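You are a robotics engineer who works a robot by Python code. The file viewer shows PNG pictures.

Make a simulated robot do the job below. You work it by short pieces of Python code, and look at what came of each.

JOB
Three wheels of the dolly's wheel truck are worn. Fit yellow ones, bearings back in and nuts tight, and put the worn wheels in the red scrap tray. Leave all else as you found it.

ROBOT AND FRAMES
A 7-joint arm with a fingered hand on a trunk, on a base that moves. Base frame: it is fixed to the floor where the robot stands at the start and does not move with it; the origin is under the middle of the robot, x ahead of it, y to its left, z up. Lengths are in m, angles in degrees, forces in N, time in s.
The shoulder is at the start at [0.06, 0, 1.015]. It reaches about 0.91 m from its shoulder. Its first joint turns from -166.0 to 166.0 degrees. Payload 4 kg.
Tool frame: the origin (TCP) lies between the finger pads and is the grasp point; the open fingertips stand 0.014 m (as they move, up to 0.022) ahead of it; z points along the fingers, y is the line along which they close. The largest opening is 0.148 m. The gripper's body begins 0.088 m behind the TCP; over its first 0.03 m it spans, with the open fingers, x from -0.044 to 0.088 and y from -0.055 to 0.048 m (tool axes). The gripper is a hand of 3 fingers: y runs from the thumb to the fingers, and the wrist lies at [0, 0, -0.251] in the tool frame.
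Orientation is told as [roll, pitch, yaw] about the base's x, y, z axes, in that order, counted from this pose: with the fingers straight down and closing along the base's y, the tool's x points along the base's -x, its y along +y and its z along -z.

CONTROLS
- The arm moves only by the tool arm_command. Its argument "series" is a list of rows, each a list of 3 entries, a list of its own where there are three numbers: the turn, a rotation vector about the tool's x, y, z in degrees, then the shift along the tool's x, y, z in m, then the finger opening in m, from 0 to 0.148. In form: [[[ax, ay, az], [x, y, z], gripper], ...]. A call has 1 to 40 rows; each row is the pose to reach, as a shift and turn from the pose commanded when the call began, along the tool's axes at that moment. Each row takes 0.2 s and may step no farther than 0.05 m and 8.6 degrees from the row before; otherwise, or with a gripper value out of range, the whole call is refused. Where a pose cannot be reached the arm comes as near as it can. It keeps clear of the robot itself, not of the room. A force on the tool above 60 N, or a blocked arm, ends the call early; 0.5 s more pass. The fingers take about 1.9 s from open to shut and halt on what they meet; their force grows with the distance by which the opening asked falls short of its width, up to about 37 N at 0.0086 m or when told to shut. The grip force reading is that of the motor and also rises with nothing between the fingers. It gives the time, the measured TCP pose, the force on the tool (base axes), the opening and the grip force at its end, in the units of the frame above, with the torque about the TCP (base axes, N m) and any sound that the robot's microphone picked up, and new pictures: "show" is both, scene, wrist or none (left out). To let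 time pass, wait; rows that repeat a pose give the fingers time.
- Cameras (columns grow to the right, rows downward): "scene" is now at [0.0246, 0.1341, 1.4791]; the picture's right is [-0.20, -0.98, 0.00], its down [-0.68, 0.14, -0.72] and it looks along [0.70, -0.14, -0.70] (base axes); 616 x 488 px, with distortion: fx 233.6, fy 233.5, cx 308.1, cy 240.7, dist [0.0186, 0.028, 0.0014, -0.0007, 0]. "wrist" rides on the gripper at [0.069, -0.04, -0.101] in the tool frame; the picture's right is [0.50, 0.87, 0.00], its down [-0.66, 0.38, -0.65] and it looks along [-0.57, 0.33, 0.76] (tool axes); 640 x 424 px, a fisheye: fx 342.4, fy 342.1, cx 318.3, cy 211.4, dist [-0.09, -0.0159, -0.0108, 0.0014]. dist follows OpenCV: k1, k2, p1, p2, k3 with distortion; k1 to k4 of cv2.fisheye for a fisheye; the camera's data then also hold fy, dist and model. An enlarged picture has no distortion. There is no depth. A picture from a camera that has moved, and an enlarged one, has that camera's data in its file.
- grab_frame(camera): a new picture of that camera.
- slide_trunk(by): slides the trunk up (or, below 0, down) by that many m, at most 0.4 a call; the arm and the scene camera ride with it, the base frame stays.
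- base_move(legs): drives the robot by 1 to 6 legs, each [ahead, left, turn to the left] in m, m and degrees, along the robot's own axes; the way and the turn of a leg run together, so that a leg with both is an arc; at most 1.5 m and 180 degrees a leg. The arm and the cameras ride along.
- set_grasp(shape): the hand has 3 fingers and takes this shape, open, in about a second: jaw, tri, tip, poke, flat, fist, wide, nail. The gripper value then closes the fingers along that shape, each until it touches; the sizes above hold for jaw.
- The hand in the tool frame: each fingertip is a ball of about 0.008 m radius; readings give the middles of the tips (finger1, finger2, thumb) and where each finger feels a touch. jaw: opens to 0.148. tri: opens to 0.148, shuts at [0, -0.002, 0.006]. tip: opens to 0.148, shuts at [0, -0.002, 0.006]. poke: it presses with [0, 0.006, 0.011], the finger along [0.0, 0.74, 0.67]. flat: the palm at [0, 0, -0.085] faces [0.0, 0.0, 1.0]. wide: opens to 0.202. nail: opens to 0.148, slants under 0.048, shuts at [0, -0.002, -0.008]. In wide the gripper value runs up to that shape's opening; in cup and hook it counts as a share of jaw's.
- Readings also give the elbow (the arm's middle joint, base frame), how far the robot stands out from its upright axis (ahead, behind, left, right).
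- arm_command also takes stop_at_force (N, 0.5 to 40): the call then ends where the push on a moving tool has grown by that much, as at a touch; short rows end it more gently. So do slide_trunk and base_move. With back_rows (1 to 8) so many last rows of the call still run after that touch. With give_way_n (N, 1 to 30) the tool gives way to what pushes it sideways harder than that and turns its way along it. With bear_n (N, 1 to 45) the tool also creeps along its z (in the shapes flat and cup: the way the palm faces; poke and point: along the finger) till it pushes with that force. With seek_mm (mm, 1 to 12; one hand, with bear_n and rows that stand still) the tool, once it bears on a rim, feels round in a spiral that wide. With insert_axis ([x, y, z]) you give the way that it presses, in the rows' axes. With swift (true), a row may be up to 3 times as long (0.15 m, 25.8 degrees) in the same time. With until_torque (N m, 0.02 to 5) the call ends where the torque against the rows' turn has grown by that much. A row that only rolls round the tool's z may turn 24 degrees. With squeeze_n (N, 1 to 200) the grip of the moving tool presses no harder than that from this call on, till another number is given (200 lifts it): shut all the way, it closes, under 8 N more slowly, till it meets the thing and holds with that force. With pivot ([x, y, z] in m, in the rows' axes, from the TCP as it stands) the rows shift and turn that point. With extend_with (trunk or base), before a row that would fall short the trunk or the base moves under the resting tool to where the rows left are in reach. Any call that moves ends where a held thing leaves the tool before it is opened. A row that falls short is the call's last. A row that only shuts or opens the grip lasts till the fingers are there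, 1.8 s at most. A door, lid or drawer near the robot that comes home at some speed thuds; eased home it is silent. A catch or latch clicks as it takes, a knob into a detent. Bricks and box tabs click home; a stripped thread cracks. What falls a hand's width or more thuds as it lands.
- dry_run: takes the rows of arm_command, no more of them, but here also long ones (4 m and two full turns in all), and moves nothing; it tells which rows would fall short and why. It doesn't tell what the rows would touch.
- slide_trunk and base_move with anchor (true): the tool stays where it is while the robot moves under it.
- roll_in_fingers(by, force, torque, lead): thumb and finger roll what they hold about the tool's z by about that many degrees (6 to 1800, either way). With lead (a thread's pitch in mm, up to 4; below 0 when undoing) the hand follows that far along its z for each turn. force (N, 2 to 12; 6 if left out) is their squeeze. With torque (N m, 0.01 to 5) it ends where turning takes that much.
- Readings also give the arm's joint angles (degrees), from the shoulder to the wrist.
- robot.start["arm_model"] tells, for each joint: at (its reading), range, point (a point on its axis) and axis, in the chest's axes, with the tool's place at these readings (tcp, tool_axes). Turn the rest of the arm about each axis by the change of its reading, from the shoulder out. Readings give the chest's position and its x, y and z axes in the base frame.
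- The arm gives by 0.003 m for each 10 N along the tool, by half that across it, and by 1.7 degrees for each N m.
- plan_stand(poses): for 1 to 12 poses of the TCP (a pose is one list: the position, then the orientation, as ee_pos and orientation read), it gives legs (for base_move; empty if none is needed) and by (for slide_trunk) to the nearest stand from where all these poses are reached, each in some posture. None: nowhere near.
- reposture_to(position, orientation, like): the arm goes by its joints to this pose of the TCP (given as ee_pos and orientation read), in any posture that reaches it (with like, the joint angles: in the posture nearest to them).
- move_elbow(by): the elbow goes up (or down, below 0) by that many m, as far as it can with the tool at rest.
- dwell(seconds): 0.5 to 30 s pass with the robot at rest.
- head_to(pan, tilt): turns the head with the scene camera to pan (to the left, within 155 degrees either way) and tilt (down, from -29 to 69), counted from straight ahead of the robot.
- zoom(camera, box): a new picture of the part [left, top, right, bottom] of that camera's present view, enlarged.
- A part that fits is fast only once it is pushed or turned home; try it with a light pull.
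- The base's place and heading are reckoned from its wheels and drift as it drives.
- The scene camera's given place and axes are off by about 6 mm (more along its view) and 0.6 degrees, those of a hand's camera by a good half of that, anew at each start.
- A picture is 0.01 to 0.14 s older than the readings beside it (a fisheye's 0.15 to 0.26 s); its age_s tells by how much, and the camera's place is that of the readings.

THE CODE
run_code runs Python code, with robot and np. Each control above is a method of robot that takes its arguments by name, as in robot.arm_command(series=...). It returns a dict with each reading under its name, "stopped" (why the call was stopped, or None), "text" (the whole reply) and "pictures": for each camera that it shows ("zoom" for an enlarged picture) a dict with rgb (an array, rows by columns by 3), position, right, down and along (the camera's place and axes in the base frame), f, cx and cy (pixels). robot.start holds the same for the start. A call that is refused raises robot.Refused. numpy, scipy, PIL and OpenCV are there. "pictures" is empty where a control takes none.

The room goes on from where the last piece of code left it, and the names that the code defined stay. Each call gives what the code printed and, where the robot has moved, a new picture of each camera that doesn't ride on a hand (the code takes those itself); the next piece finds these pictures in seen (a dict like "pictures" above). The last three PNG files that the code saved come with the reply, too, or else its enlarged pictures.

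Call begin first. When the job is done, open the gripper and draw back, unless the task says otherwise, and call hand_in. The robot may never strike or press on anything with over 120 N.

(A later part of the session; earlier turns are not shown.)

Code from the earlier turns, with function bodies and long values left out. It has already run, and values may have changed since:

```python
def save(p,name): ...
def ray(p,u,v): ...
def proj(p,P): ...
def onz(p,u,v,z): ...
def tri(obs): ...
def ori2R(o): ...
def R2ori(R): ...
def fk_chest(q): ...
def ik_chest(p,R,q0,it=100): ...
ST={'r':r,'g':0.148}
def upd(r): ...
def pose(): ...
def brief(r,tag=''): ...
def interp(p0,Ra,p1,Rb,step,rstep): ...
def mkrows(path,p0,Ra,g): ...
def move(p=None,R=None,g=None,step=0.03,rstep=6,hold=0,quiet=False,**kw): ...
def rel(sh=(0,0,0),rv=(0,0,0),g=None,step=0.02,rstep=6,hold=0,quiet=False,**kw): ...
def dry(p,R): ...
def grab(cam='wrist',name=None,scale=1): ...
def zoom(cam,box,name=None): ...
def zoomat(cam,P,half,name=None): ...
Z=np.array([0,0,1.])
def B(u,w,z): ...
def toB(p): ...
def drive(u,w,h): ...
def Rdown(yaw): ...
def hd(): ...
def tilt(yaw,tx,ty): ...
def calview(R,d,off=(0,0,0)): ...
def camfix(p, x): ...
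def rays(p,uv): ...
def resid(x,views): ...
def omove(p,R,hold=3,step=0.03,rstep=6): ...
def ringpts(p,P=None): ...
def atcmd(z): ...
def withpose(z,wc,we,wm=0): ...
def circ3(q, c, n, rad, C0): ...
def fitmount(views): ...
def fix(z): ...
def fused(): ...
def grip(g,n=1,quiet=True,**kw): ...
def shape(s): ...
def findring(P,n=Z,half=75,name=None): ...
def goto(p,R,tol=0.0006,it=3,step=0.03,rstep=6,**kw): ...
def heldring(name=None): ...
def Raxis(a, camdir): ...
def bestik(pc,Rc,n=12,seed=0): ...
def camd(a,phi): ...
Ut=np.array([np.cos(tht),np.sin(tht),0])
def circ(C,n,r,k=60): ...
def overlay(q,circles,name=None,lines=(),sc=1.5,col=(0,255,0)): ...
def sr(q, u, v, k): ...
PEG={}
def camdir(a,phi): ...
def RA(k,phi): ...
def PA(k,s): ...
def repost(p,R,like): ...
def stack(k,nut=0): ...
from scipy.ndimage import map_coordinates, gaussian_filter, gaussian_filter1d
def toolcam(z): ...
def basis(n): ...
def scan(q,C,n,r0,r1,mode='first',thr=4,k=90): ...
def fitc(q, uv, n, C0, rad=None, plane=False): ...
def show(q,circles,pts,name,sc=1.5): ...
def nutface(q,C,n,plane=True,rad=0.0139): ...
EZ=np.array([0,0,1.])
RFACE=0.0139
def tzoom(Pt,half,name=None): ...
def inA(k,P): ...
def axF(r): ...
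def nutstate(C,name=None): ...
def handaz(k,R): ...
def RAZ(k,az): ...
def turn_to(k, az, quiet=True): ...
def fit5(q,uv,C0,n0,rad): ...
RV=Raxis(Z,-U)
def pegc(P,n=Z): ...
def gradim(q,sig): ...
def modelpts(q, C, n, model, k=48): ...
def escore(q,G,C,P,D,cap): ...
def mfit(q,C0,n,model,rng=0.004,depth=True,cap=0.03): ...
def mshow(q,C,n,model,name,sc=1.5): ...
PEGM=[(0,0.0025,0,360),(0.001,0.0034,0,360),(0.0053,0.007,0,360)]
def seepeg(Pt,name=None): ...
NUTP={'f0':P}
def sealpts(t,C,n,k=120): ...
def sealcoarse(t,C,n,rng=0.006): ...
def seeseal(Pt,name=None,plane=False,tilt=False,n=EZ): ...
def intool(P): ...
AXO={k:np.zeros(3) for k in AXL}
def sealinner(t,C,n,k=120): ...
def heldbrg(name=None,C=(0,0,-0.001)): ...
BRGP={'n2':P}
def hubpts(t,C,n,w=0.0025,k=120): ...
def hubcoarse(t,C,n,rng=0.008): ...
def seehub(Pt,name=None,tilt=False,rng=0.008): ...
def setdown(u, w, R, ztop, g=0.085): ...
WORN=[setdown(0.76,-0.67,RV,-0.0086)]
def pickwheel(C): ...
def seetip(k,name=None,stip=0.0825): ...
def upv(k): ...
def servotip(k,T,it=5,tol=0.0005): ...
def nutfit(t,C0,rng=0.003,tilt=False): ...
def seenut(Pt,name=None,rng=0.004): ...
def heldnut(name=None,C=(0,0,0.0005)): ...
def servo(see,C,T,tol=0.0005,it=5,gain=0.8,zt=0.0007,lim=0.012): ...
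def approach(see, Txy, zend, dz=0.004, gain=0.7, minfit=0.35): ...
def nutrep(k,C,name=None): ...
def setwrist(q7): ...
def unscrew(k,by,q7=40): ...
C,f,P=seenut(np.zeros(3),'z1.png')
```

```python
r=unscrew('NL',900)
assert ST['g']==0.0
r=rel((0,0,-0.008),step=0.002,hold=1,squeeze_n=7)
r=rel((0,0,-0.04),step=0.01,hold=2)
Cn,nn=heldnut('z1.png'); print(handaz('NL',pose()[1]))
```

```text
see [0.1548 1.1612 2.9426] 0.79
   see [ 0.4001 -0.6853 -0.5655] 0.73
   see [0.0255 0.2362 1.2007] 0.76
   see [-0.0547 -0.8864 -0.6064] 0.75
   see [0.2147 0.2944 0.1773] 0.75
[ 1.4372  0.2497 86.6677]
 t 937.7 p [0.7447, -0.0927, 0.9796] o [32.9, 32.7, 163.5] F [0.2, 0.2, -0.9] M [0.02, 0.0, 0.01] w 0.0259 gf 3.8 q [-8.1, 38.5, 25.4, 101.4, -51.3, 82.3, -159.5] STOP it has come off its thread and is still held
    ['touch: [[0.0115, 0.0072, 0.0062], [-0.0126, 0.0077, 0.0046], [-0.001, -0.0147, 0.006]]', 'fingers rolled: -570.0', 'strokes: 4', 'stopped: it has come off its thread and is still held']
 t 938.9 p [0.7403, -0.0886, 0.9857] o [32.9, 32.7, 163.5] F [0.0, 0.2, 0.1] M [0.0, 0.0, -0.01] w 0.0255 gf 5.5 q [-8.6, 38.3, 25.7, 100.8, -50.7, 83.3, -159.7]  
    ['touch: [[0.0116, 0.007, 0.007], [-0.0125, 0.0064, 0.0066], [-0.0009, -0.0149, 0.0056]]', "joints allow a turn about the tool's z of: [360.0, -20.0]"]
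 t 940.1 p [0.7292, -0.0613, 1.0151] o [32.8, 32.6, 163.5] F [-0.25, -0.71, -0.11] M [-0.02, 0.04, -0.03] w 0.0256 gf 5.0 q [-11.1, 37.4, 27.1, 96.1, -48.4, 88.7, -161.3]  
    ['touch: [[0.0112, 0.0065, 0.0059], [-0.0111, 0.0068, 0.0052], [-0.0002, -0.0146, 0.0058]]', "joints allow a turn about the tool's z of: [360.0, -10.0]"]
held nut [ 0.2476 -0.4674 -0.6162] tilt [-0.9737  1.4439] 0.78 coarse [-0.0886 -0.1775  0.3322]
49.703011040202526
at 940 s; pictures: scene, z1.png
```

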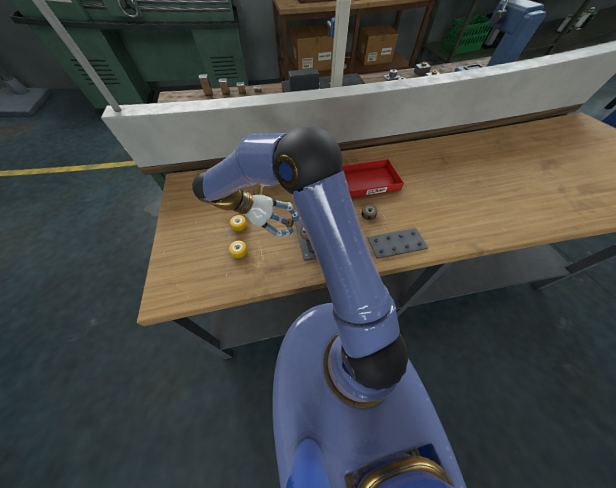

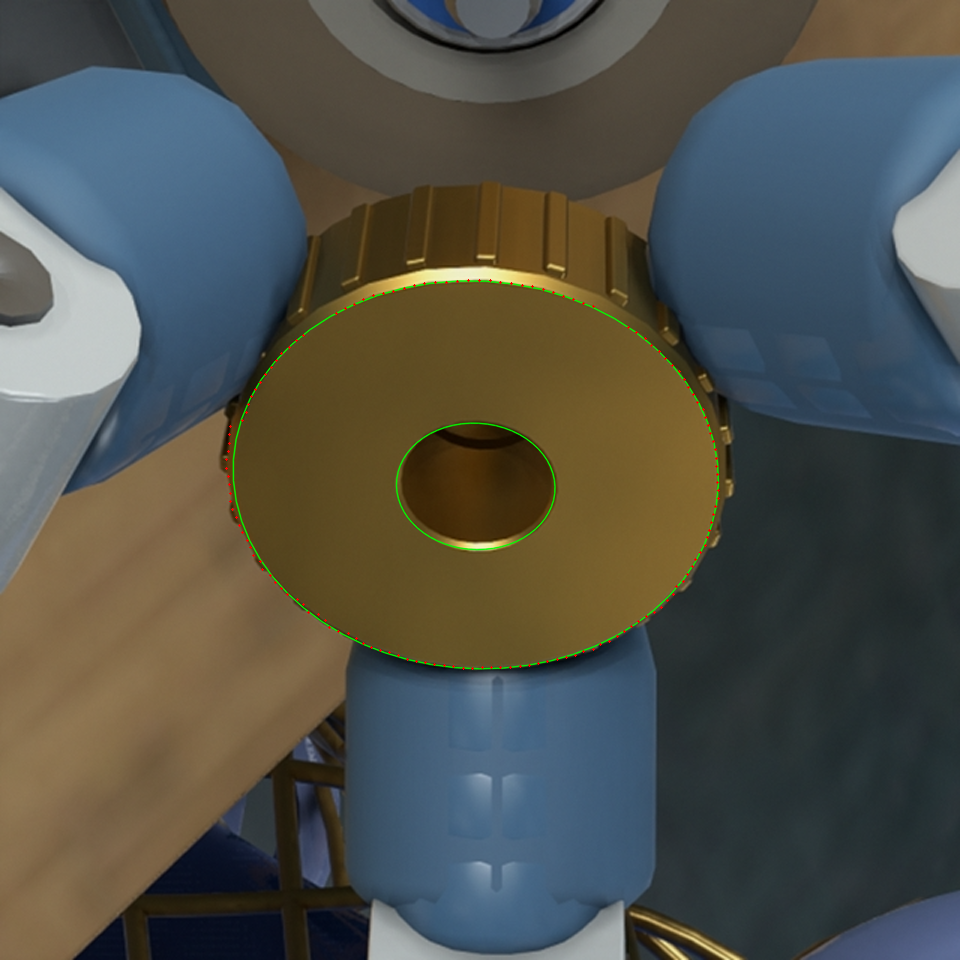

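```python
ZPEG=0.8677
for k_ in PEG: PEG[k_][2]=ZPEG
def seepeg(key,name=None):
    C0=intool(PEG[key]); t,q=tzoom(C0,55); C0=q['tR'].T@(PEG[key]-q['tp'])
    C,s=mfit(t,C0,EZ,PEGM,depth=False)
    if name: mshow(t,C,EZ,PEGM,name)
    return C,s,q['tp']+q['tR']@C
OVER=B(0.65,-0.44,1.07)
def parknut(key):
    r=move(PEG[key]+Z*0.13,RV,quiet=True,step=0.02,rstep=4)
    r=move(PEG[key]+Z*0.056,RV,quiet=True,step=0.015,hold=2)
    Cn,nn=heldnut(); Cbot=Cn+nn*0.014
    Cp,e=approach(lambda:seepeg(key),Cbot,0.041)
    r=rel(np.r_[e*0.7,Cp[2]-Cbot[2]-0.003],step=0.004,hold=1,quiet=True)
    r=rel((0,0,0.012),step=0.001,stop_at_force=3,quiet=True)
    Cn,nn=heldnut('z1.png',Cn); p,R=fused(); top=(p+R@Cn); print('nut top',toB(top))
    return top
r=rel((0,0,0),(0,0,100),rstep=10,quiet=True)
r=move(OVER,RV,step=0.02,rstep=4)
top=parknut('f0')
```

```text
t 946.8 p [0.7688, -0.1595, 1.0701] o [-0.2, -0.1, -7.6] F [0.3, 0.3, -0.4] M [-0.01, 0.0, 0.02] w 0.0268 gf 7.2 q [6.0, 11.9, 1.9, 106.4, -0.7, 61.9, -60.4]  
    ['touch: [[0.0124, 0.0066, 0.0054], [-0.0133, 0.0064, 0.0051], [-0.0006, -0.0147, 0.0049]]', "joints allow a turn about the tool's z of: [240.0, -120.0]"]
held nut [-0.1179 -0.1909 -0.6151] tilt [-1.5093  1.7908] 0.97 coarse [ 1.1609 -0.9859 -2.551 ]
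   appr [ 0.4126 -0.34   55.6566] err [ 0.8993 -0.5867] 0.71
   appr [ 0.6288 -0.4413 51.2099] err [ 1.1155 -0.6879] 0.7
   appr [ 0.0716 -0.285  46.4976] err [ 0.5582 -0.5317] 0.63
   appr [-0.4599  0.9458 43.0838] err [0.0267 0.6992] 0.63
   appr [-0.3169  0.843  41.9476] err [0.1698 0.5964] 0.69
 t 959.5 p [0.8323, -0.3605, 0.8772] o [0.3, 0.1, -7.5] F [0.3, 0.1, 1.5] M [0.03, -0.03, 0.0] w 0.0276 gf 4.9 q [29.6, 36.4, -3.9, 108.1, 4.2, 35.7, -92.9] STOP stopped in row 11: the force on the tool changed by as much as was asked; the commanded pose now lies on the row's line, as far along as the tool got
    ['touch: [[0.0122, 0.0071, 0.0046], [-0.0126, 0.0072, 0.005], [-0.001, -0.0138, 0.0051]]', "joints allow a turn about the tool's z of: [310.0, -130.0]", "stopped in row 11: the force on the tool changed by as much as was asked; the commanded pose now lies on the row's line, as far along as the tool got"]
held nut [-0.3032  0.0208 -0.9507] tilt [-0.5838  0.7046] 0.98 coarse [ 0.1112 -0.1855 -1.5565]
nut top [ 0.6319 -0.6509  0.8769]
at 959 s; pictures: scene, z1.png
```

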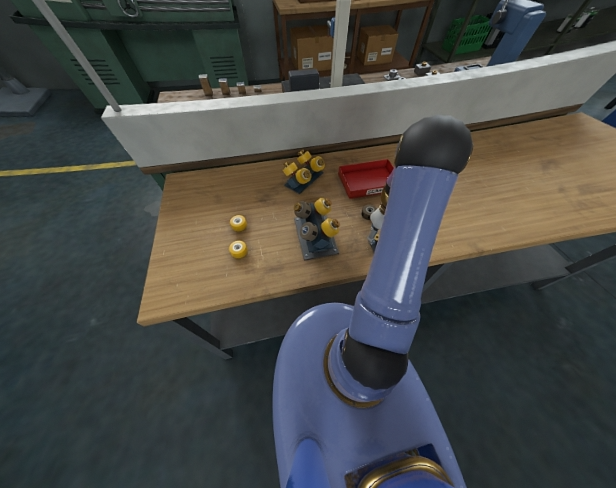

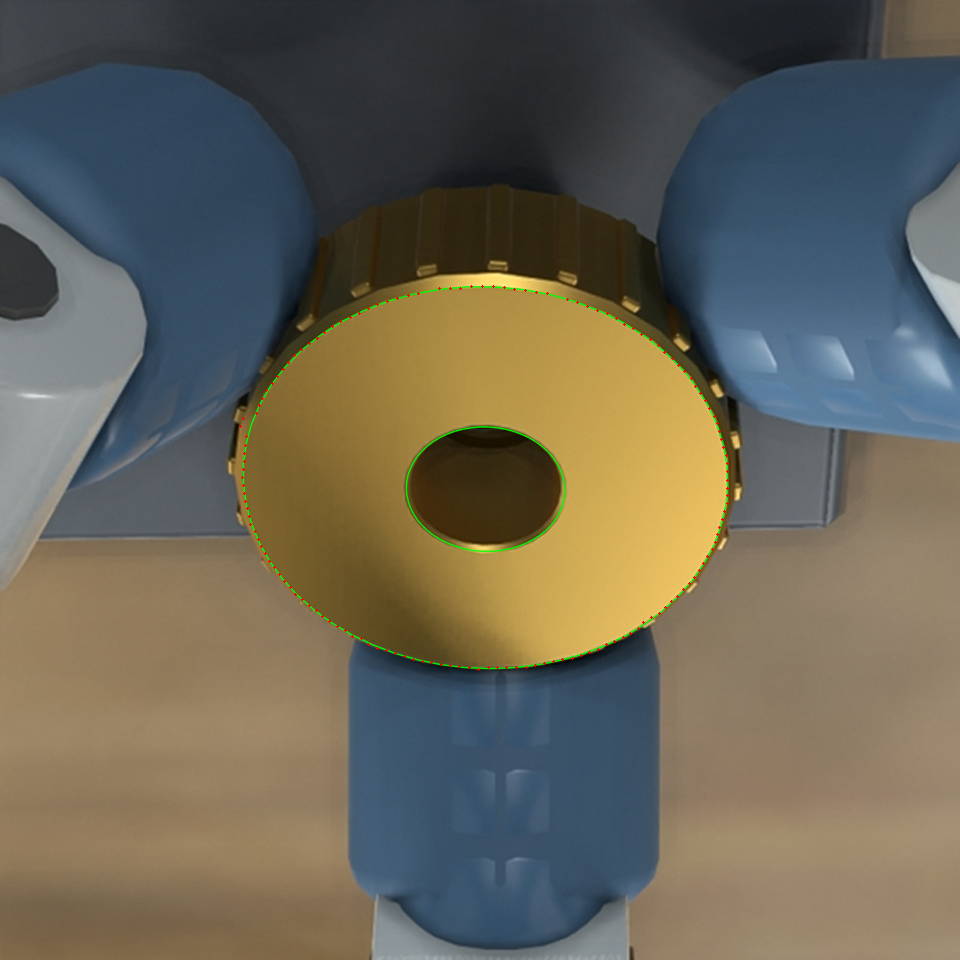

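```python
r=grip(0.042,3); r=rel((0,0,-0.03),step=0.01,hold=2,quiet=True)
C,f,P=seenut(intool(top)); print(toB(P),f); NUTP['f0']=P
r=rel((0,0,-0.10),step=0.03,quiet=True)
shape('tri'); grip(0.085,2)
r=move(OVER,RV,quiet=True)
r=move(PA('NL',0.15),RA('NL',60),quiet=True)
AXO['NL']=Ut*0.0008
r=move(PA('NL',0.10)+AXO['NL'],RA('NL',60),hold=2,step=0.012)
C,f,P=seehub(intool(PA('NL',0.0675)),tilt=True); print(inA('NL',P))
C,P=servo(seehub,C,(0,0.0015,0.012),it=1)
C,P=servo(seehub,C,(0,0.0015,-0.009),it=3,tol=0.0007,zt=0.0015); print(inA('NL',P))
W=grab('wrist','w.png',1.5)
```

```text
[ 0.6325 -0.6514  0.8767] 0.9290780141843972
 t 972.9 p [0.74, -0.0897, 0.9813] o [-41.1, 20.7, 45.6] F [0.21, -0.31, 0.3] M [-0.01, -0.01, 0.01] w 0.0852 gf 0.0 q [-19.7, 36.1, 10.9, 101.5, -44.5, 77.5, -63.8]  
    ["joints allow a turn about the tool's z of: [320.0, -120.0]"]
   hub [-2.268  -2.339  31.2486] tilt [-0.1863  0.2568] 1.0 120
[ 2.0362 -0.4759 66.5018]
   see [-2.2161 -2.3978 31.1492] 1.0
   see [ 1.5601  1.9109 13.7027] 1.0
   see [ 1.511   1.9131 13.7741] 1.0
   see [ 0.251   1.466  -9.5368] 0.97
[ 0.3066 -0.9862 67.3221]
at 976 s; pictures: scene, w.png
```

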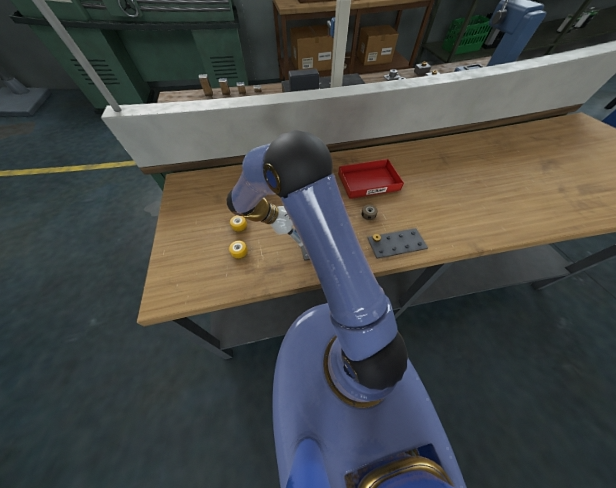

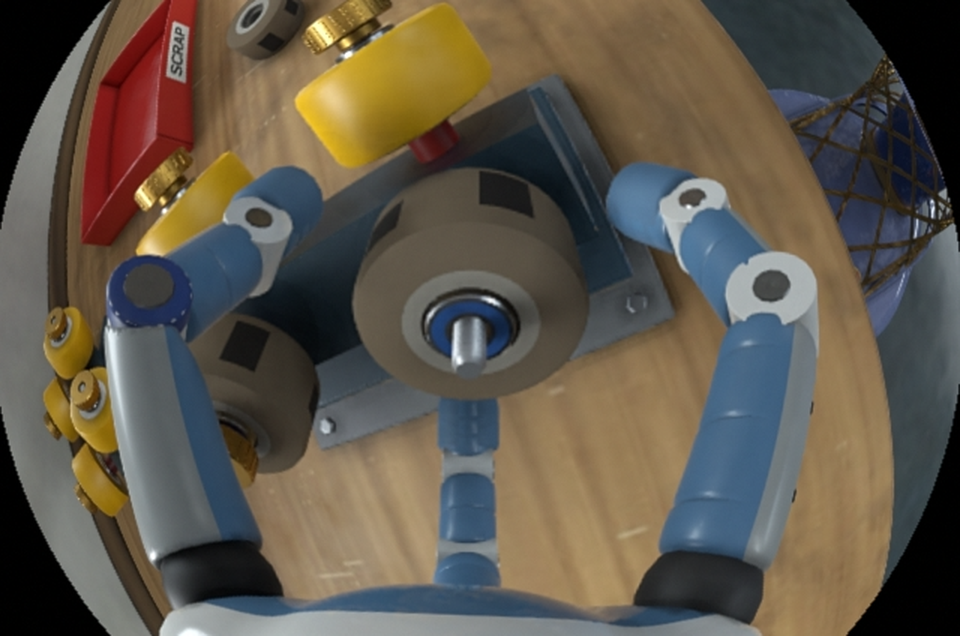

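```python
r=grip(0.0,4,quiet=False,squeeze_n=12); print(axF(r))
for i in range(3):
    r=rel((0,0,-0.007),step=0.002,hold=2,stop_at_force=8,quiet=True); print(axF(r)[0])
Cw,f,P=seehub(C,tilt=True,rng=0.003); Cs,f,P=seeseal(Cw-EZ*0.0015,tilt=True)
r=rel((0,0,-0.033),step=0.003,hold=1,stop_at_force=8)
r=rel((0,0,-0.04),step=0.012,hold=2)
Cw,f,P=seehub(Cw,'z1.png',tilt=True,rng=0.003); Cs,f,P=seeseal(Cw-EZ*0.0015,tilt=True)
C,f,P=seeseal(intool(PA('NL',0.040)),'z2.png',plane=True); print(C*1000,f,inA('NL',P))
```

```text
t 978.0 p [0.7546, -0.1161, 0.9552] o [-41.1, 20.7, 45.6] F [0.06, -0.34, -0.03] M [0.05, 0.0, 0.03] w 0.0534 gf 12.1 q [-17.4, 37.6, 9.1, 104.9, -47.2, 72.0, -62.6]  
    ['touch: [[0.0264, 0.0152, 0.0064], [-0.026, 0.0154, 0.0062], [-0.0002, -0.0279, 0.0066]]', "joints allow a turn about the tool's z of: [320.0, -120.0]"]
   tips [[0.0314, 0.0176, 0.0058], [-0.0307, 0.019, 0.0058], [0.0002, -0.0342, 0.0057]]
(array([ 0.1774, -0.1464,  0.2592]), array([-0.0221, -0.0535, -0.007 ]))
[ 1.688  -0.7629  1.2707]
[ 2.1458 -1.4342  1.6887]
[-0.5395  0.5223  0.8623]
   hub [-0.7923  1.3339 -9.7693] tilt [0.3516 0.2698] 1.0 120
   seal [ -0.845    1.5133 -12.0828] tilt [0.3772 0.3306] 1.0 120
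 t 984.9 p [0.7396, -0.0797, 0.9946] o [-41.0, 20.7, 45.7] F [-0.8, 0.1, -1.2] M [-0.03, 0.01, 0.02] w 0.0538 gf 12.1 q [-20.2, 35.8, 11.1, 99.4, -43.8, 79.5, -64.9]  
    ['touch: [[0.026, 0.0137, 0.0064], [-0.027, 0.0145, 0.0054], [-0.0002, -0.0295, 0.0067]]', "joints allow a turn about the tool's z of: [320.0, -120.0]"]
 t 986.2 p [0.729, -0.0537, 1.0214] o [-41.0, 20.7, 45.7] F [-0.18, 0.3, -0.79] M [-0.03, 0.0, 0.0] w 0.0538 gf 12.2 q [-22.5, 35.4, 12.3, 94.4, -41.9, 85.2, -66.4]  
    ['touch: [[0.0255, 0.0146, 0.006], [-0.0266, 0.0155, 0.0053], [-0.0013, -0.0291, 0.0063]]', "joints allow a turn about the tool's z of: [320.0, -110.0]"]
   hub [ -0.3741   1.156  -10.0631] tilt [-0.2656  0.6667] 1.0 120
   seal [ -0.4115   1.3148 -12.366 ] tilt [-0.2517  0.7465] 1.0 120
   r 9.360850491786707 101
[  1.184   1.494 112.374] 1.0 [ 1.034  -0.0631 40.0032]
at 986 s; pictures: scene, z1.png, z2.png
```

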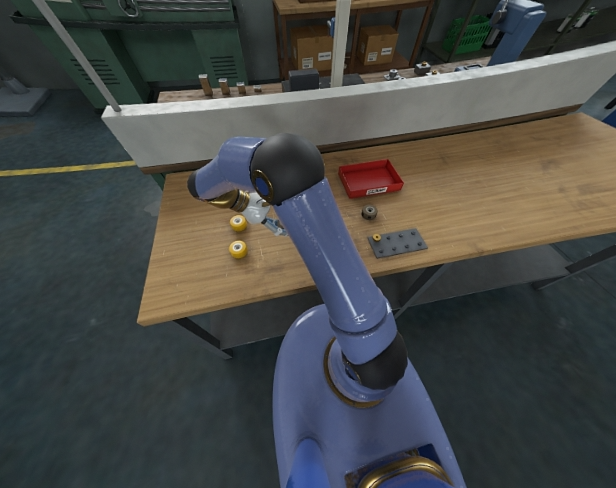

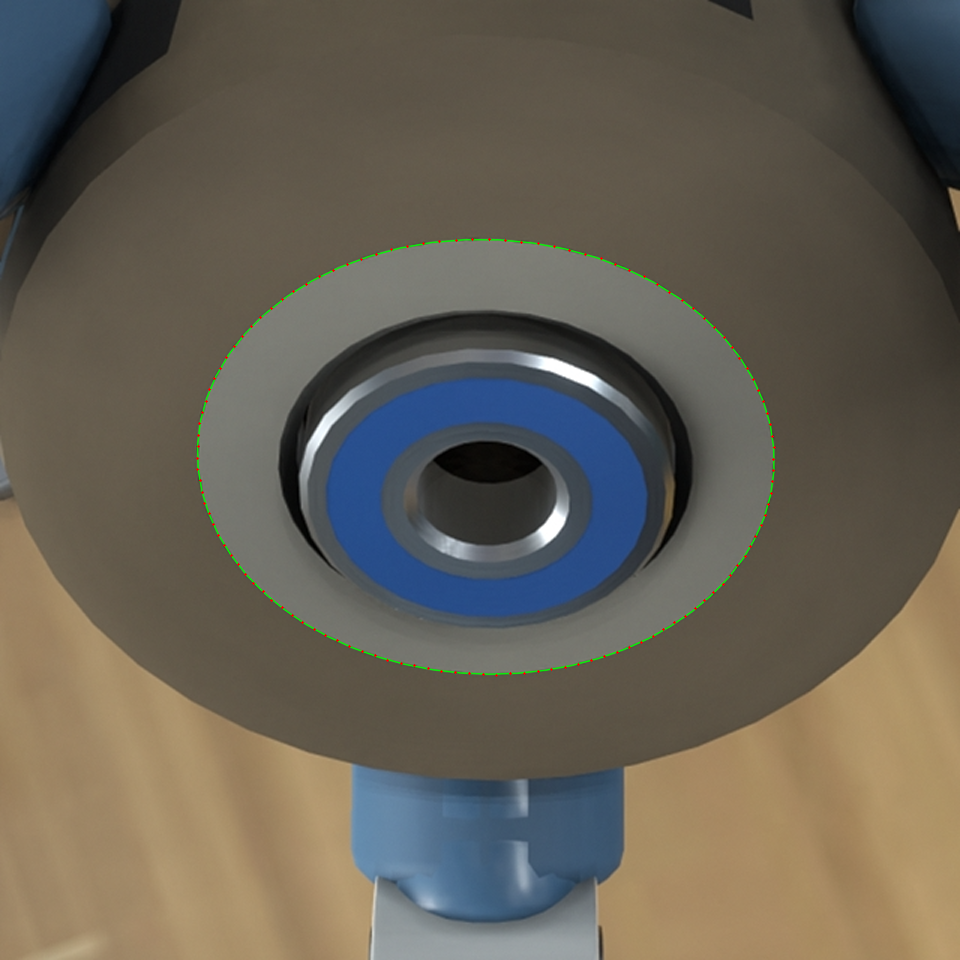

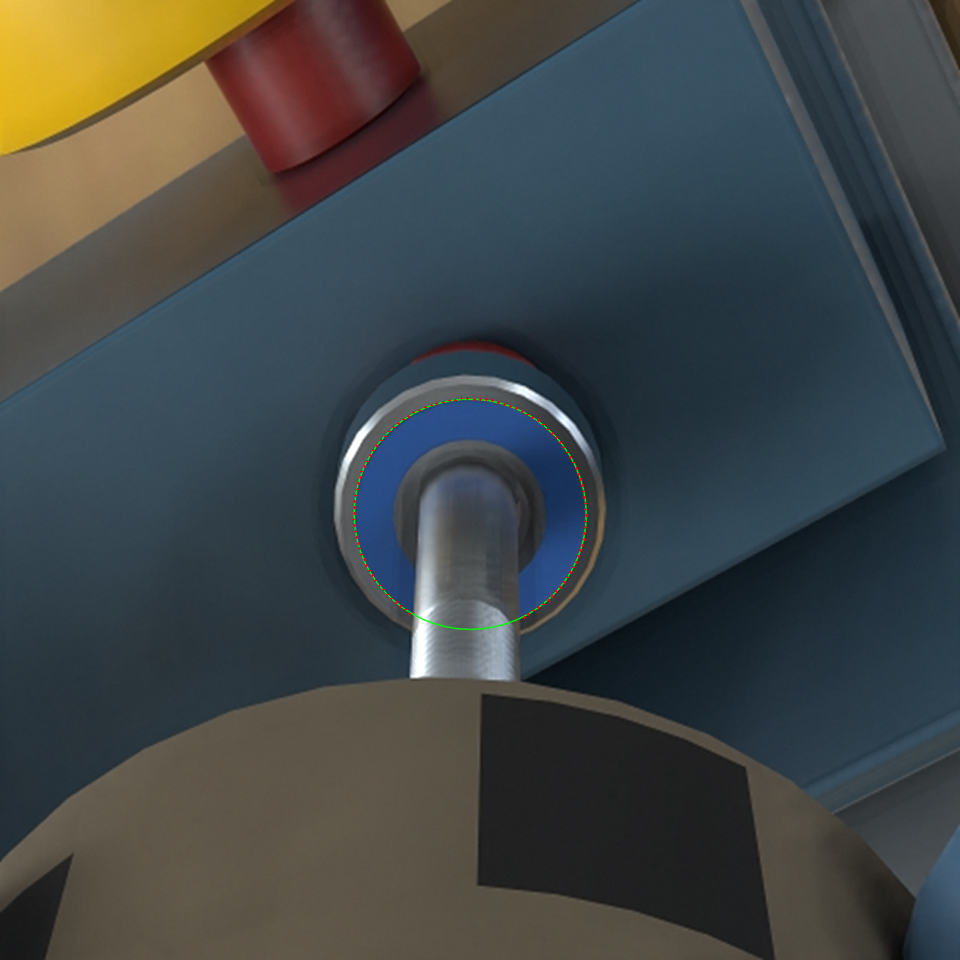

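```python
r=move(OVER+Z*0.01,RV,step=0.02,rstep=4,quiet=True)
r=move(B(0.70,-0.70,1.04),RV,step=0.025,quiet=True)
print(dry(B(0.74,-0.785,0.875),RV)[:40])
WORN.append(setdown(0.74,-0.785,RV,Cw[2]))
shape('nail'); grip(0.030,3)
Pb=WORN[-1]+Z*0.0023
r=move(Pb+Z*0.025,RV,hold=2,step=0.012,quiet=True)
C,P=servo(seeseal,intool(Pb),(0.0004,-0.0002,0.010),it=1)
C,P=servo(seeseal,C,(0.0004,-0.0002,0.004),it=4,zt=0.002,tol=0.0006)
r=rel((0,0,0.010),step=0.001,stop_at_force=2.5)
r=grip(0.030,5,quiet=False,bear_n=3); print(axF(r))
C,f,P=seeseal(np.array([0,0,-0.001]),'z1.png'); print(C*1000,f,toB(P))
```

```text
every row is in reach
fingertips at the 
 t 998.0 p [0.9858, -0.4437, 0.8712] o [-0.1, -0.4, -7.7] F [0.5, -0.1, 0.1] M [0.02, 0.03, -0.01] w 0.0541 gf 12.2 q [37.5, 60.7, -2.4, 59.4, 2.4, 59.5, -96.4] STOP stopped in row 7: the force on the tool changed by as much as was asked; the commanded pose now lies on the row's line, as far along as the tool got
    ['touch: [[0.0261, 0.0154, 0.0063], [-0.0273, 0.0151, 0.0042], [-0.0014, -0.0288, 0.0052]]', "joints allow a turn about the tool's z of: [290.0, -90.0]", "stopped in row 7: the force on the tool changed by as much as was asked; the commanded pose now lies on the row's line, as far along as the tool got"]
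   hub [ 0.0535  1.1917 60.0309] tilt [0.4955 0.0854] 1.0 120
[ 0.7427 -0.7854  0.8822]
   see [-0.3835  1.6572 24.4867] 1.0
   see [-1.473  -0.4255 10.9567] 0.93
   see [-1.4574 -0.4312 10.9472] 0.95
   see [ 0.5781 -0.3154  3.8583] 0.9
 t 1009.6 p [0.9875, -0.441, 0.8817] o [0.2, 0.1, -7.7] F [-0.2, -0.6, 0.5] M [-0.01, 0.02, 0.01] w 0.0306 gf 0.0 q [37.6, 60.7, -1.8, 57.3, 1.9, 62.1, -95.9] STOP stopped in row 7: the force on the tool changed by as much as was asked; the commanded pose now lies on the row's line, as far along as the tool got
    ['touch: [-, -, [-0.0004, -0.0222, 0.0001]]', "joints allow a turn about the tool's z of: [290.0, -90.0]", "stopped in row 7: the force on the tool changed by as much as was asked; the commanded pose now lies on the row's line, as far along as the tool got"]
 t 1011.0 p [0.9876, -0.441, 0.8814] o [0.2, 0.1, -7.7] F [-0.3, -0.21, 2.48] M [-0.01, 0.0, 0.01] w 0.03 gf 0.0 q [37.6, 60.7, -1.7, 57.3, 2.0, 62.1, -96.0]  
    ['touch: [[0.0171, 0.0106, -0.0001], [-0.0167, 0.0087, 0.0006], [0.0, -0.0222, -0.0015]]', "joints allow a turn about the tool's z of: [290.0, -90.0]"]
   tips [[0.0208, 0.0113, -0.0079], [-0.0202, 0.0113, -0.008], [-0.0001, -0.0216, -0.0084]]
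(array([ 0.2735, -0.2396, -2.4804]), array([ 0.0099, -0.0013, -0.01  ]))
[ 0.6821 -1.1571 -1.2134] 0.9916666666666667 [ 0.7441 -0.7858  0.8827]
at 1011 s; pictures: scene, z1.png
```

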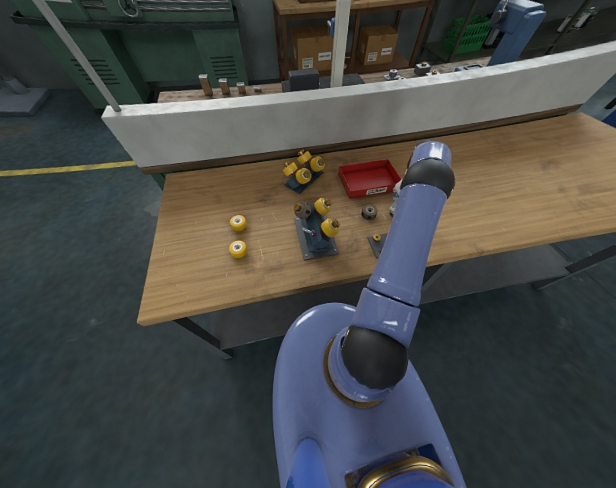

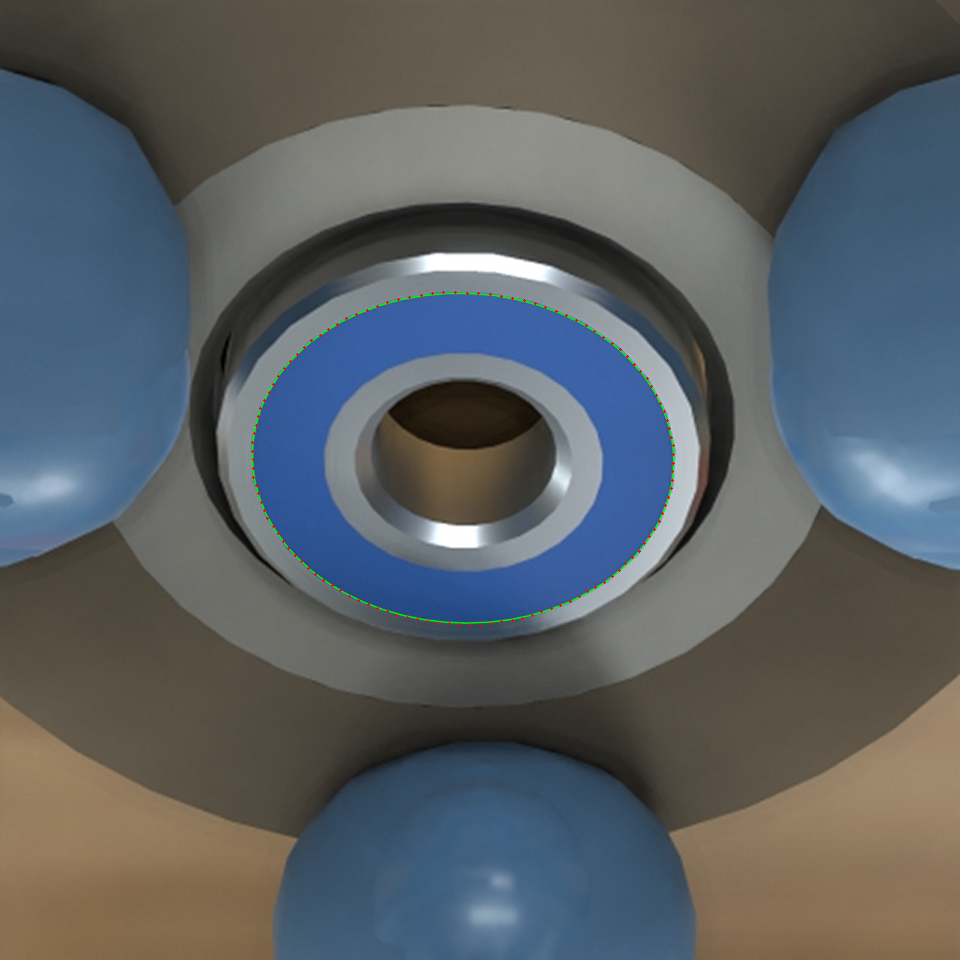

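```python
r=grip(0.0,8,quiet=False,bear_n=3,squeeze_n=5); print(axF(r))
r=rel((0,0,-0.009),step=0.003,hold=1)
Cb,nb=heldbrg('z1.png')
```

```text
t 1012.8 p [0.9874, -0.441, 0.8813] o [0.2, 0.1, -7.6] F [-0.21, 0.06, 3.04] M [0.01, 0.03, 0.0] w 0.0171 gf 5.1 q [37.6, 60.8, -1.7, 57.3, 1.9, 62.1, -96.0]  
    ['touch: [[0.0112, 0.0042, -0.0014], [-0.0091, 0.0036, -0.0009], [0.0001, -0.0137, -0.0009]]', "joints allow a turn about the tool's z of: [290.0, -90.0]"]
   tips [[0.0143, 0.0079, -0.0069], [-0.0131, 0.0073, -0.0084], [0.0004, -0.018, -0.0078]]
(array([ 0.2214,  0.0423, -3.0395]), array([-0.0059,  0.0311,  0.0001]))
 t 1013.7 p [0.9873, -0.4416, 0.8899] o [0.2, 0.1, -7.7] F [-0.1, -0.5, -0.3] M [0.0, 0.02, 0.0] w 0.0168 gf 5.1 q [37.7, 60.1, -1.7, 57.1, 1.9, 62.9, -96.0]  
    ['touch: [[0.0103, 0.0031, -0.0009], [-0.0088, 0.003, -0.0012], [0.0002, -0.0131, -0.0012]]', "joints allow a turn about the tool's z of: [290.0, -90.0]"]
held brg [ 1.1286 -1.9542 -1.8717] tilt [-0.4122  0.5295] 0.77 rin 6.137
at 1014 s; pictures: scene, z1.png
```

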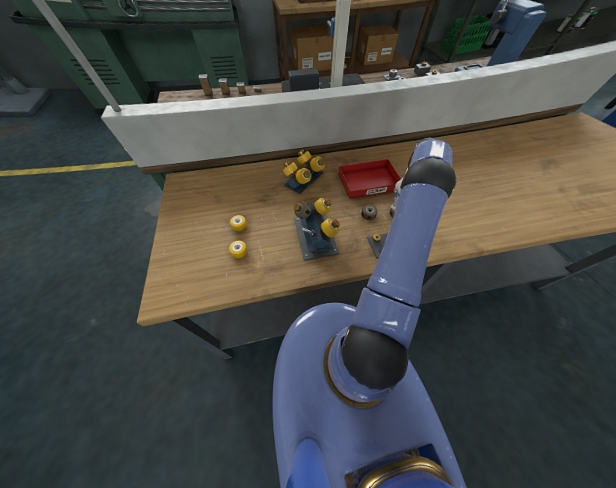

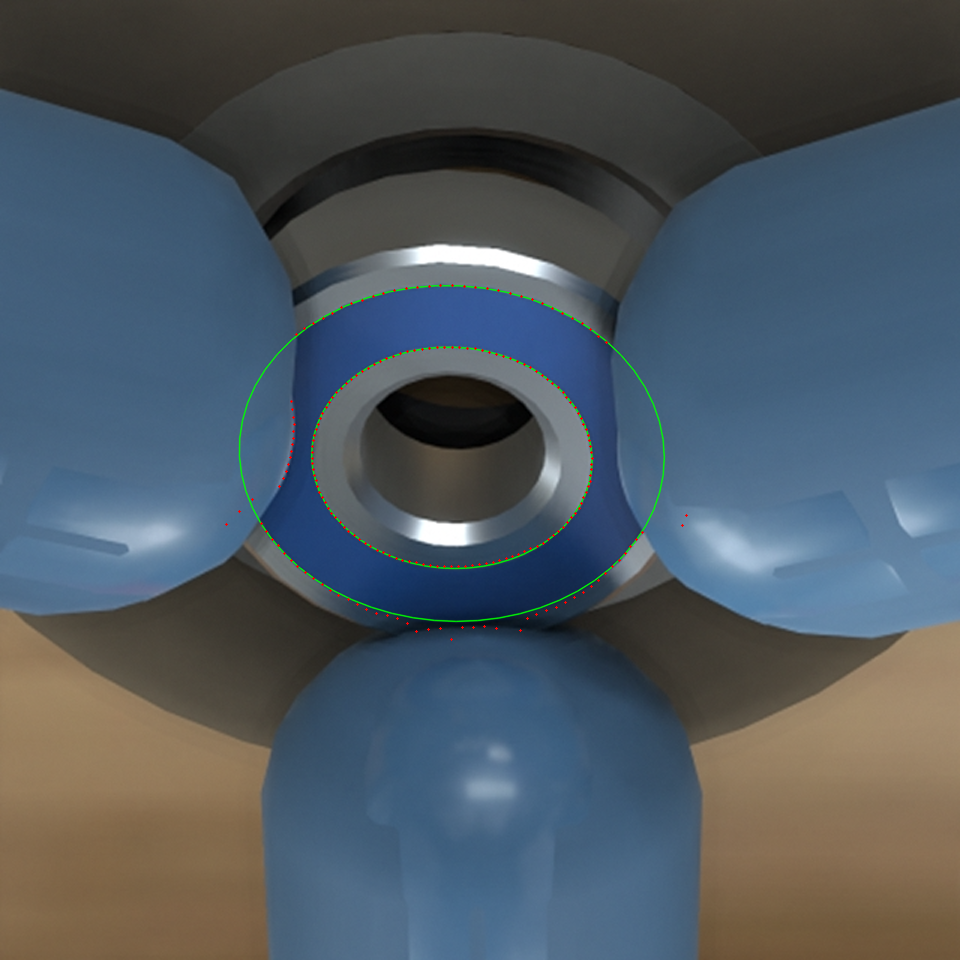

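```python
def parkbrg(key,Cb):
    r=rel((0,0,-0.02),step=0.007,quiet=True)
    r=move(PEG[key]+Z*0.043,RV,hold=2,step=0.015,quiet=True)
    Cb,nb=heldbrg(None,Cb); Cbot=Cb+EZ*0.007
    Cp,e=approach(lambda:seepeg(key),Cbot,0.029)
    r=rel(np.r_[e*0.7,Cp[2]-Cbot[2]-0.003],step=0.004,hold=1,quiet=True)
    r=rel((0,0,0.011),step=0.001,stop_at_force=2.5,quiet=True)
    Cb,nb=heldbrg('z1.png',Cb); p,R=fused(); top=p+R@Cb; print('brg top',toB(top),axF(r)[0]); return top
top=parkbrg('n2',Cb)
```

```text
held brg [ 0.2344 -1.6965 -1.6319] tilt [ 2.1991 -1.6614] 0.75 rin 6.134
   appr [ 0.5186  0.7454 46.8327] err [0.2842 2.442 ] 0.67
   appr [ 0.3112 -1.9848 42.2632] err [ 0.0769 -0.2883] 0.68
   appr [ 0.8584 -1.8531 36.8892] err [ 0.6241 -0.1566] 0.64
   appr [-0.7217 -1.0131 33.6945] err [-0.956   0.6834] 0.66
   appr [ 1.3606 -1.4971 29.1092] err [1.1263 0.1994] 0.64
 t 1025.3 p [0.8261, -0.471, 0.8697] o [0.3, 0.1, -7.7] F [-0.4, -1.1, 0.6] M [0.0, 0.03, -0.03] w 0.0153 gf 5.2 q [45.6, 39.6, -0.8, 103.1, 1.2, 37.4, -103.9] STOP stopped in row 9: the force on the tool changed by as much as was asked; the commanded pose now lies on the row's line, as far along as the tool got
    ['touch: [[0.0096, 0.0033, -0.0004], [-0.0091, 0.0031, 0.0], [0.0003, -0.0118, -0.001]]', "joints allow a turn about the tool's z of: [320.0, -120.0]", "stopped in row 9: the force on the tool changed by as much as was asked; the commanded pose now lies on the row's line, as far along as the tool got"]
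held brg [ 0.7857 -1.5023 -1.4911] tilt [ 0.3841 -1.3485] 0.77 rin 6.139
brg top [ 0.5819 -0.7519  0.8714] [ 0.2501 -1.1405 -0.6055]
at 1025 s; pictures: scene, z1.png
```

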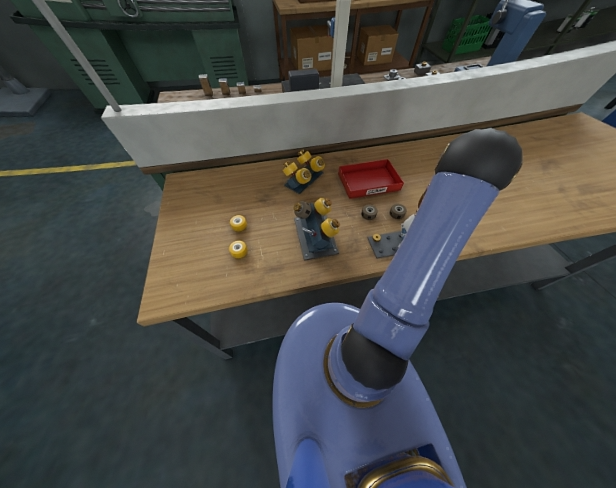

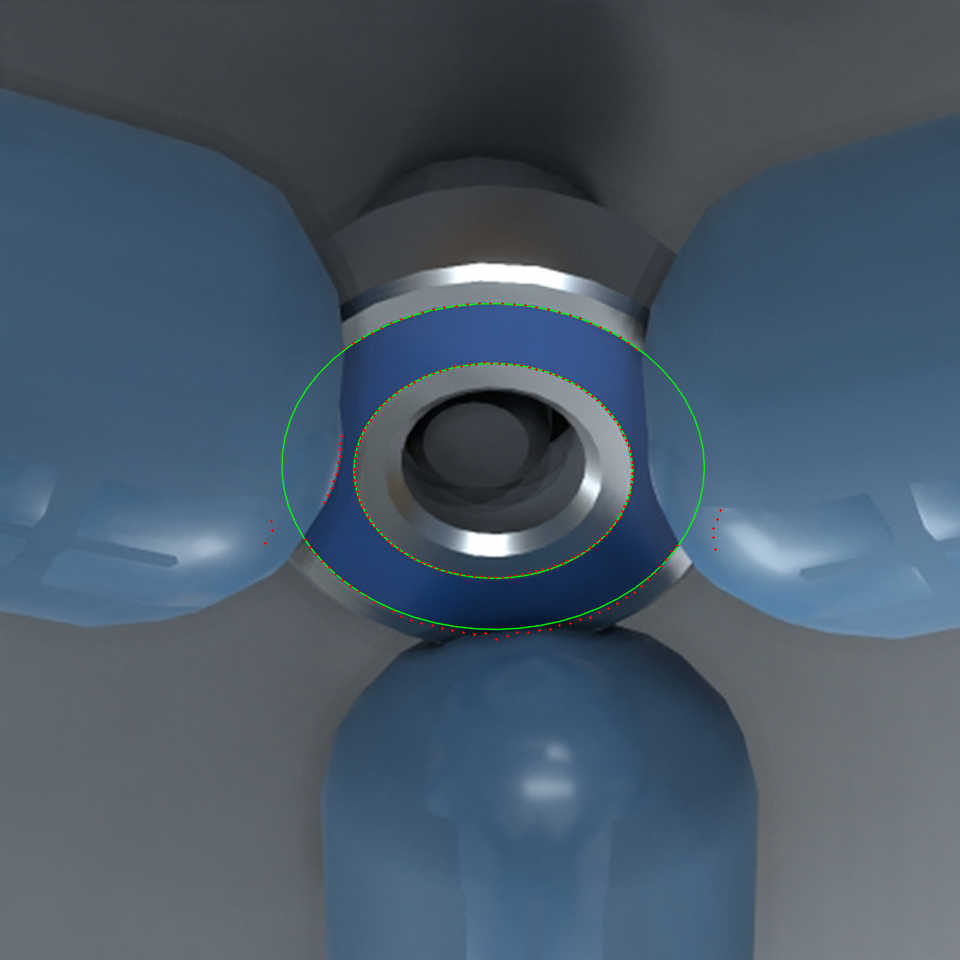

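```python
r=grip(0.030,3); r=rel((0,0,-0.02),step=0.007,hold=2,quiet=True)
C,f,P=seeseal(np.array([0,0,0.019]),tilt=True); print(toB(P)); BRGP['n2']=P
r=rel((0,0,-0.10),step=0.03,quiet=True)
shape('tri'); grip(0.085,2)
r=move(B(0.62,-0.64,1.08),RV,quiet=True)
r=move(B(0.66,-0.30,1.08),RV,quiet=True)
r=move(B(0.685,-0.15,1.03),RV,quiet=True)
r=move(B(0.685,-0.148,0.94),RV,hold=2)
C,f,P=seehub(intool(B(0.685,-0.148,0.882)),tilt=True,rng=0.012); print(toB(P),f)
Cw=pickwheel(C)
r=move(B(0.67,-0.20,1.04),RV,quiet=True)
r=move(PA('NL',0.185),RA('NL',60),rstep=5)
r=move(PA('NL',0.165)+AXO['NL'],RA('NL',60),step=0.007,hold=2)
Cw,f,P=seehub(Cw,tilt=True,rng=0.003)
C,f,P=seeseal(intool(PA('NL',0.040)),'z1.png',plane=True); print(C*1000,f,inA('NL',P))
```

```text
seal [-0.3769 -3.0937 19.7288] tilt [-0.422  -0.1404] 1.0 120
[ 0.5835 -0.7517  0.869 ]
 t 1039.1 p [0.6878, 0.1228, 0.9388] o [0.2, 0.4, -7.3] F [0.22, 0.32, -0.29] M [0.0, -0.01, -0.01] w 0.0849 gf 0.1 q [-17.4, 41.1, 17.6, 86.9, -13.8, 54.2, -17.9]  
    ["joints allow a turn about the tool's z of: [240.0, -180.0]"]
   hub [-2.0259  2.6147 56.9208] tilt [-0.4456 -0.0112] 1.0 120
[ 0.6854 -0.1469  0.882 ] 1.0
   see [-1.9934  2.541  56.8524] 1.0
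   see [ 0.5018 -0.249  21.8811] 1.0
   see [ 0.4749 -0.2599 21.9289] 1.0
   see [ 0.7733  0.8757 -8.0334] 1.0
 t 1045.4 p [0.6921, 0.1258, 0.8727] o [0.2, 0.4, -7.3] F [-0.17, 0.07, -0.02] M [0.02, 0.01, 0.0] w 0.0533 gf 14.5 q [-18.5, 47.9, 15.8, 87.4, -15.6, 46.8, -16.9]  
    ['touch: [[0.0256, 0.0154, 0.0062], [-0.0257, 0.0153, 0.0061], [0.0001, -0.0276, 0.0054]]', "joints allow a turn about the tool's z of: [240.0, -180.0]"]
   tips [[0.0303, 0.0185, 0.0061], [-0.0318, 0.0179, 0.0065], [0.0003, -0.0331, 0.0063]]
   hub [-0.1858  1.4132 -8.6106] tilt [-0.1754 -0.1219] 1.0 120
 t 1051.5 p [0.7166, -0.0345, 1.0453] o [-41.4, 20.4, 45.1] F [0.9, 0.2, -0.9] M [0.0, -0.02, 0.0] w 0.0529 gf 14.4 q [-20.3, 35.7, 19.3, 90.4, -43.1, 91.9, -64.7]  
    ['touch: [[0.026, 0.0168, 0.0055], [-0.0254, 0.0157, 0.0057], [0.0, -0.0278, 0.0058]]', "joints allow a turn about the tool's z of: [320.0, -120.0]"]
 t 1052.6 p [0.7252, -0.0454, 1.0281] o [-40.9, 20.8, 45.8] F [0.09, -0.25, -1.58] M [-0.01, 0.04, -0.01] w 0.0529 gf 13.8 q [-18.7, 36.0, 18.8, 93.1, -43.8, 88.6, -64.8]  
    ['touch: [[0.0263, 0.0158, 0.0059], [-0.0262, 0.0166, 0.0057], [-0.0006, -0.0278, 0.0066]]', "joints allow a turn about the tool's z of: [320.0, -120.0]"]
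   hub [ 0.0887  1.73   -8.4621] tilt [-0.6194 -0.3722] 1.0 120
   r 9.317670075991094 100
[  0.5331  -0.3377 123.3734] 1.0 [ 1.8713 -1.0903 40.0029]
at 1053 s; pictures: scene, z1.png
```

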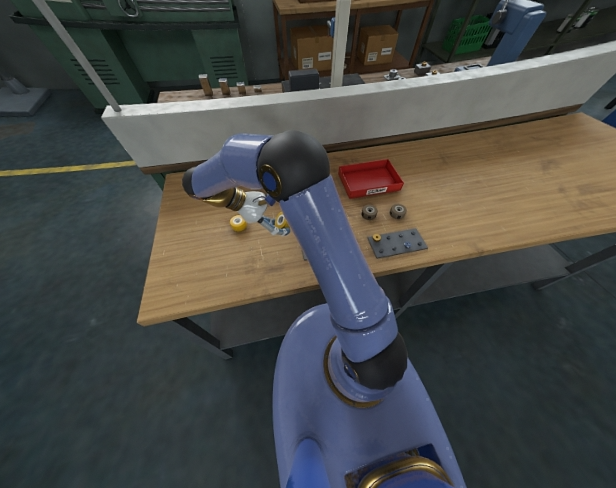

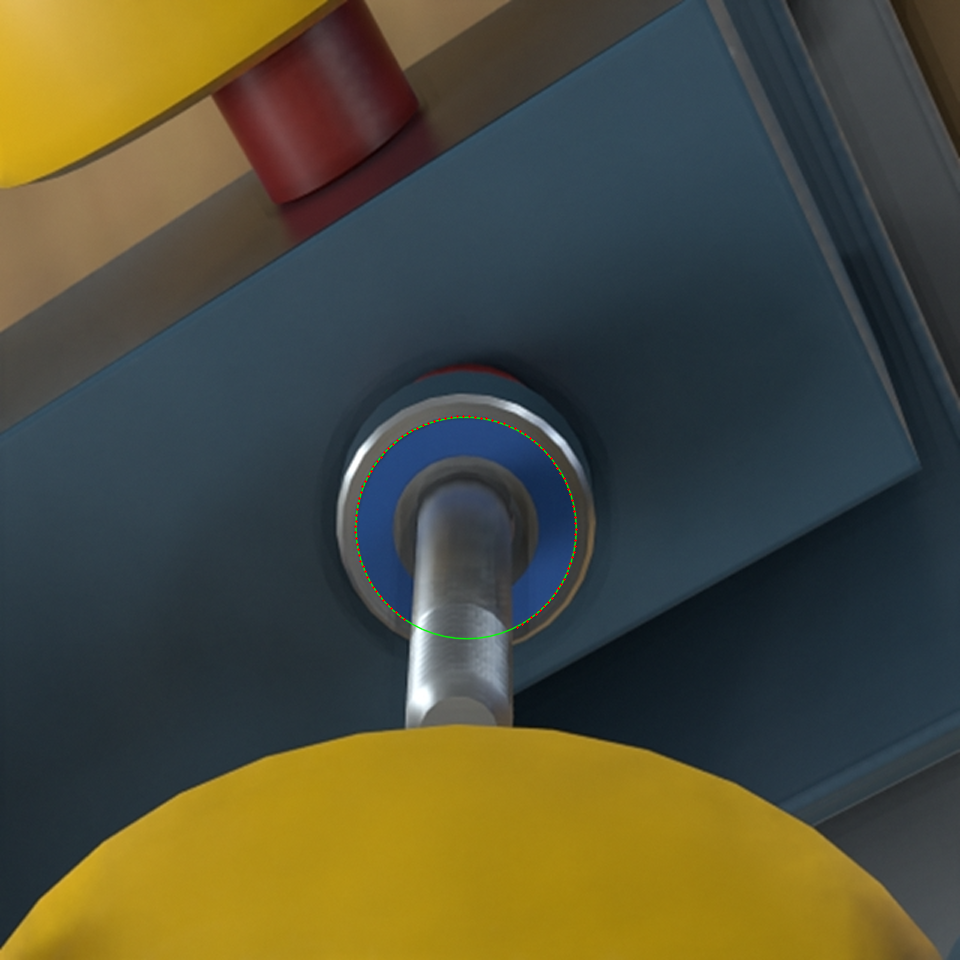

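```python
AXO['NL']=Ut*0.001-upv('NL')*0.0003
def mountwheel(k,Cw,C):
    e=C[:2]-Cw[:2]; r=rel(np.r_[e,0.012],step=0.004,hold=2,quiet=True)
    C,f,P=seeseal(intool(PA(k,0.040)),plane=True); e=C[:2]-Cw[:2]; print('err',e*1000); assert np.linalg.norm(e)<0.003
    s=inA(k,fused()[0])[2]/1000
    r=rel(np.r_[e*0.7,s-0.115],step=0.01,hold=1,quiet=True)
    r=rel((0,0,0.115-(0.079+Cw[2])),step=0.004,hold=2,stop_at_force=4)
    assert not r['stopped']
    Cw,f,P=seehub(Cw,tilt=True,rng=0.003); print(inA(k,P))
    Ct,s,P=seetip(k); print('tip',Ct*1000,s,inA(k,P)); e=Ct[:2]-Cw[:2]; assert s>0.4 and np.linalg.norm(e)<0.003
    if np.linalg.norm(e)>0.0005:
        r=rel(np.r_[e*0.8,0.003],step=0.002,hold=2,quiet=True)
        Ct,s,P=seetip(k); print('tip',Ct*1000,s,inA(k,P)); e=Ct[:2]-Cw[:2]
        r=rel(np.r_[e*0.6,0.001],hold=0,quiet=True)
    r=rel((0,0,0.016),step=0.001,stop_at_force=5); print(axF(r)[0])
    Cw,f,P=seehub(Cw,'z1.png',tilt=True,rng=0.003); print(inA(k,P))
    Ct,s,P2=seetip(k); print('tip',Ct*1000,s)
    return inA(k,P)[2]
sw=mountwheel('NL',Cw,C)
```

```text
r 9.324858620046442 101
err [0.2829 0.3508]
 t 1058.2 p [0.7531, -0.108, 0.9669] o [-40.9, 20.8, 45.8] F [0.29, 0.19, -0.92] M [0.01, -0.01, 0.0] w 0.0529 gf 14.1 q [-13.4, 37.4, 15.4, 103.4, -48.7, 76.0, -61.9]  
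    ['touch: [[0.0259, 0.0155, 0.0064], [-0.0263, 0.0159, 0.0052], [-0.0001, -0.0281, 0.0058]]', "joints allow a turn about the tool's z of: [320.0, -120.0]"]
   hub [ 0.1719  1.8194 -8.4746] tilt [-0.5963 -0.3945] 1.0 120
[ 1.904   2.0056 80.2791]
tip [  0.7256   2.936  -10.6956] 0.6659122711105638 [ 0.8611  1.321  82.4994]
tip [  0.7113   1.0877 -14.4796] 0.622893178271072 [ 0.3865  1.5161 82.4967]
 t 1063.1 p [0.7547, -0.1161, 0.9561] o [-40.9, 20.8, 45.8] F [-0.4, 0.8, 0.9] M [0.0, -0.02, 0.0] w 0.0527 gf 14.3 q [-12.9, 38.2, 14.8, 104.7, -49.6, 74.1, -61.0] STOP stopped in row 14: the force on the tool changed by as much as was asked; the commanded pose now lies on the row's line, as far along as the tool got
    ['touch: [[0.0264, 0.0157, 0.006], [-0.0257, 0.0157, 0.0054], [0.0006, -0.0287, 0.0055]]', "joints allow a turn about the tool's z of: [320.0, -120.0]", "stopped in row 14: the force on the tool changed by as much as was asked; the commanded pose now lies on the row's line, as far along as the tool got"]
[ 0.0441  0.0189 -1.2679]
   hub [ 0.3483  1.7143 -8.6427] tilt [-0.6173 -0.2814] 0.95 120
[ 0.2289 -0.3448 66.8576]
tip [  1.2367   0.6827 -24.2852] 0.8279109500875794
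at 1063 s; pictures: scene, z1.png
```

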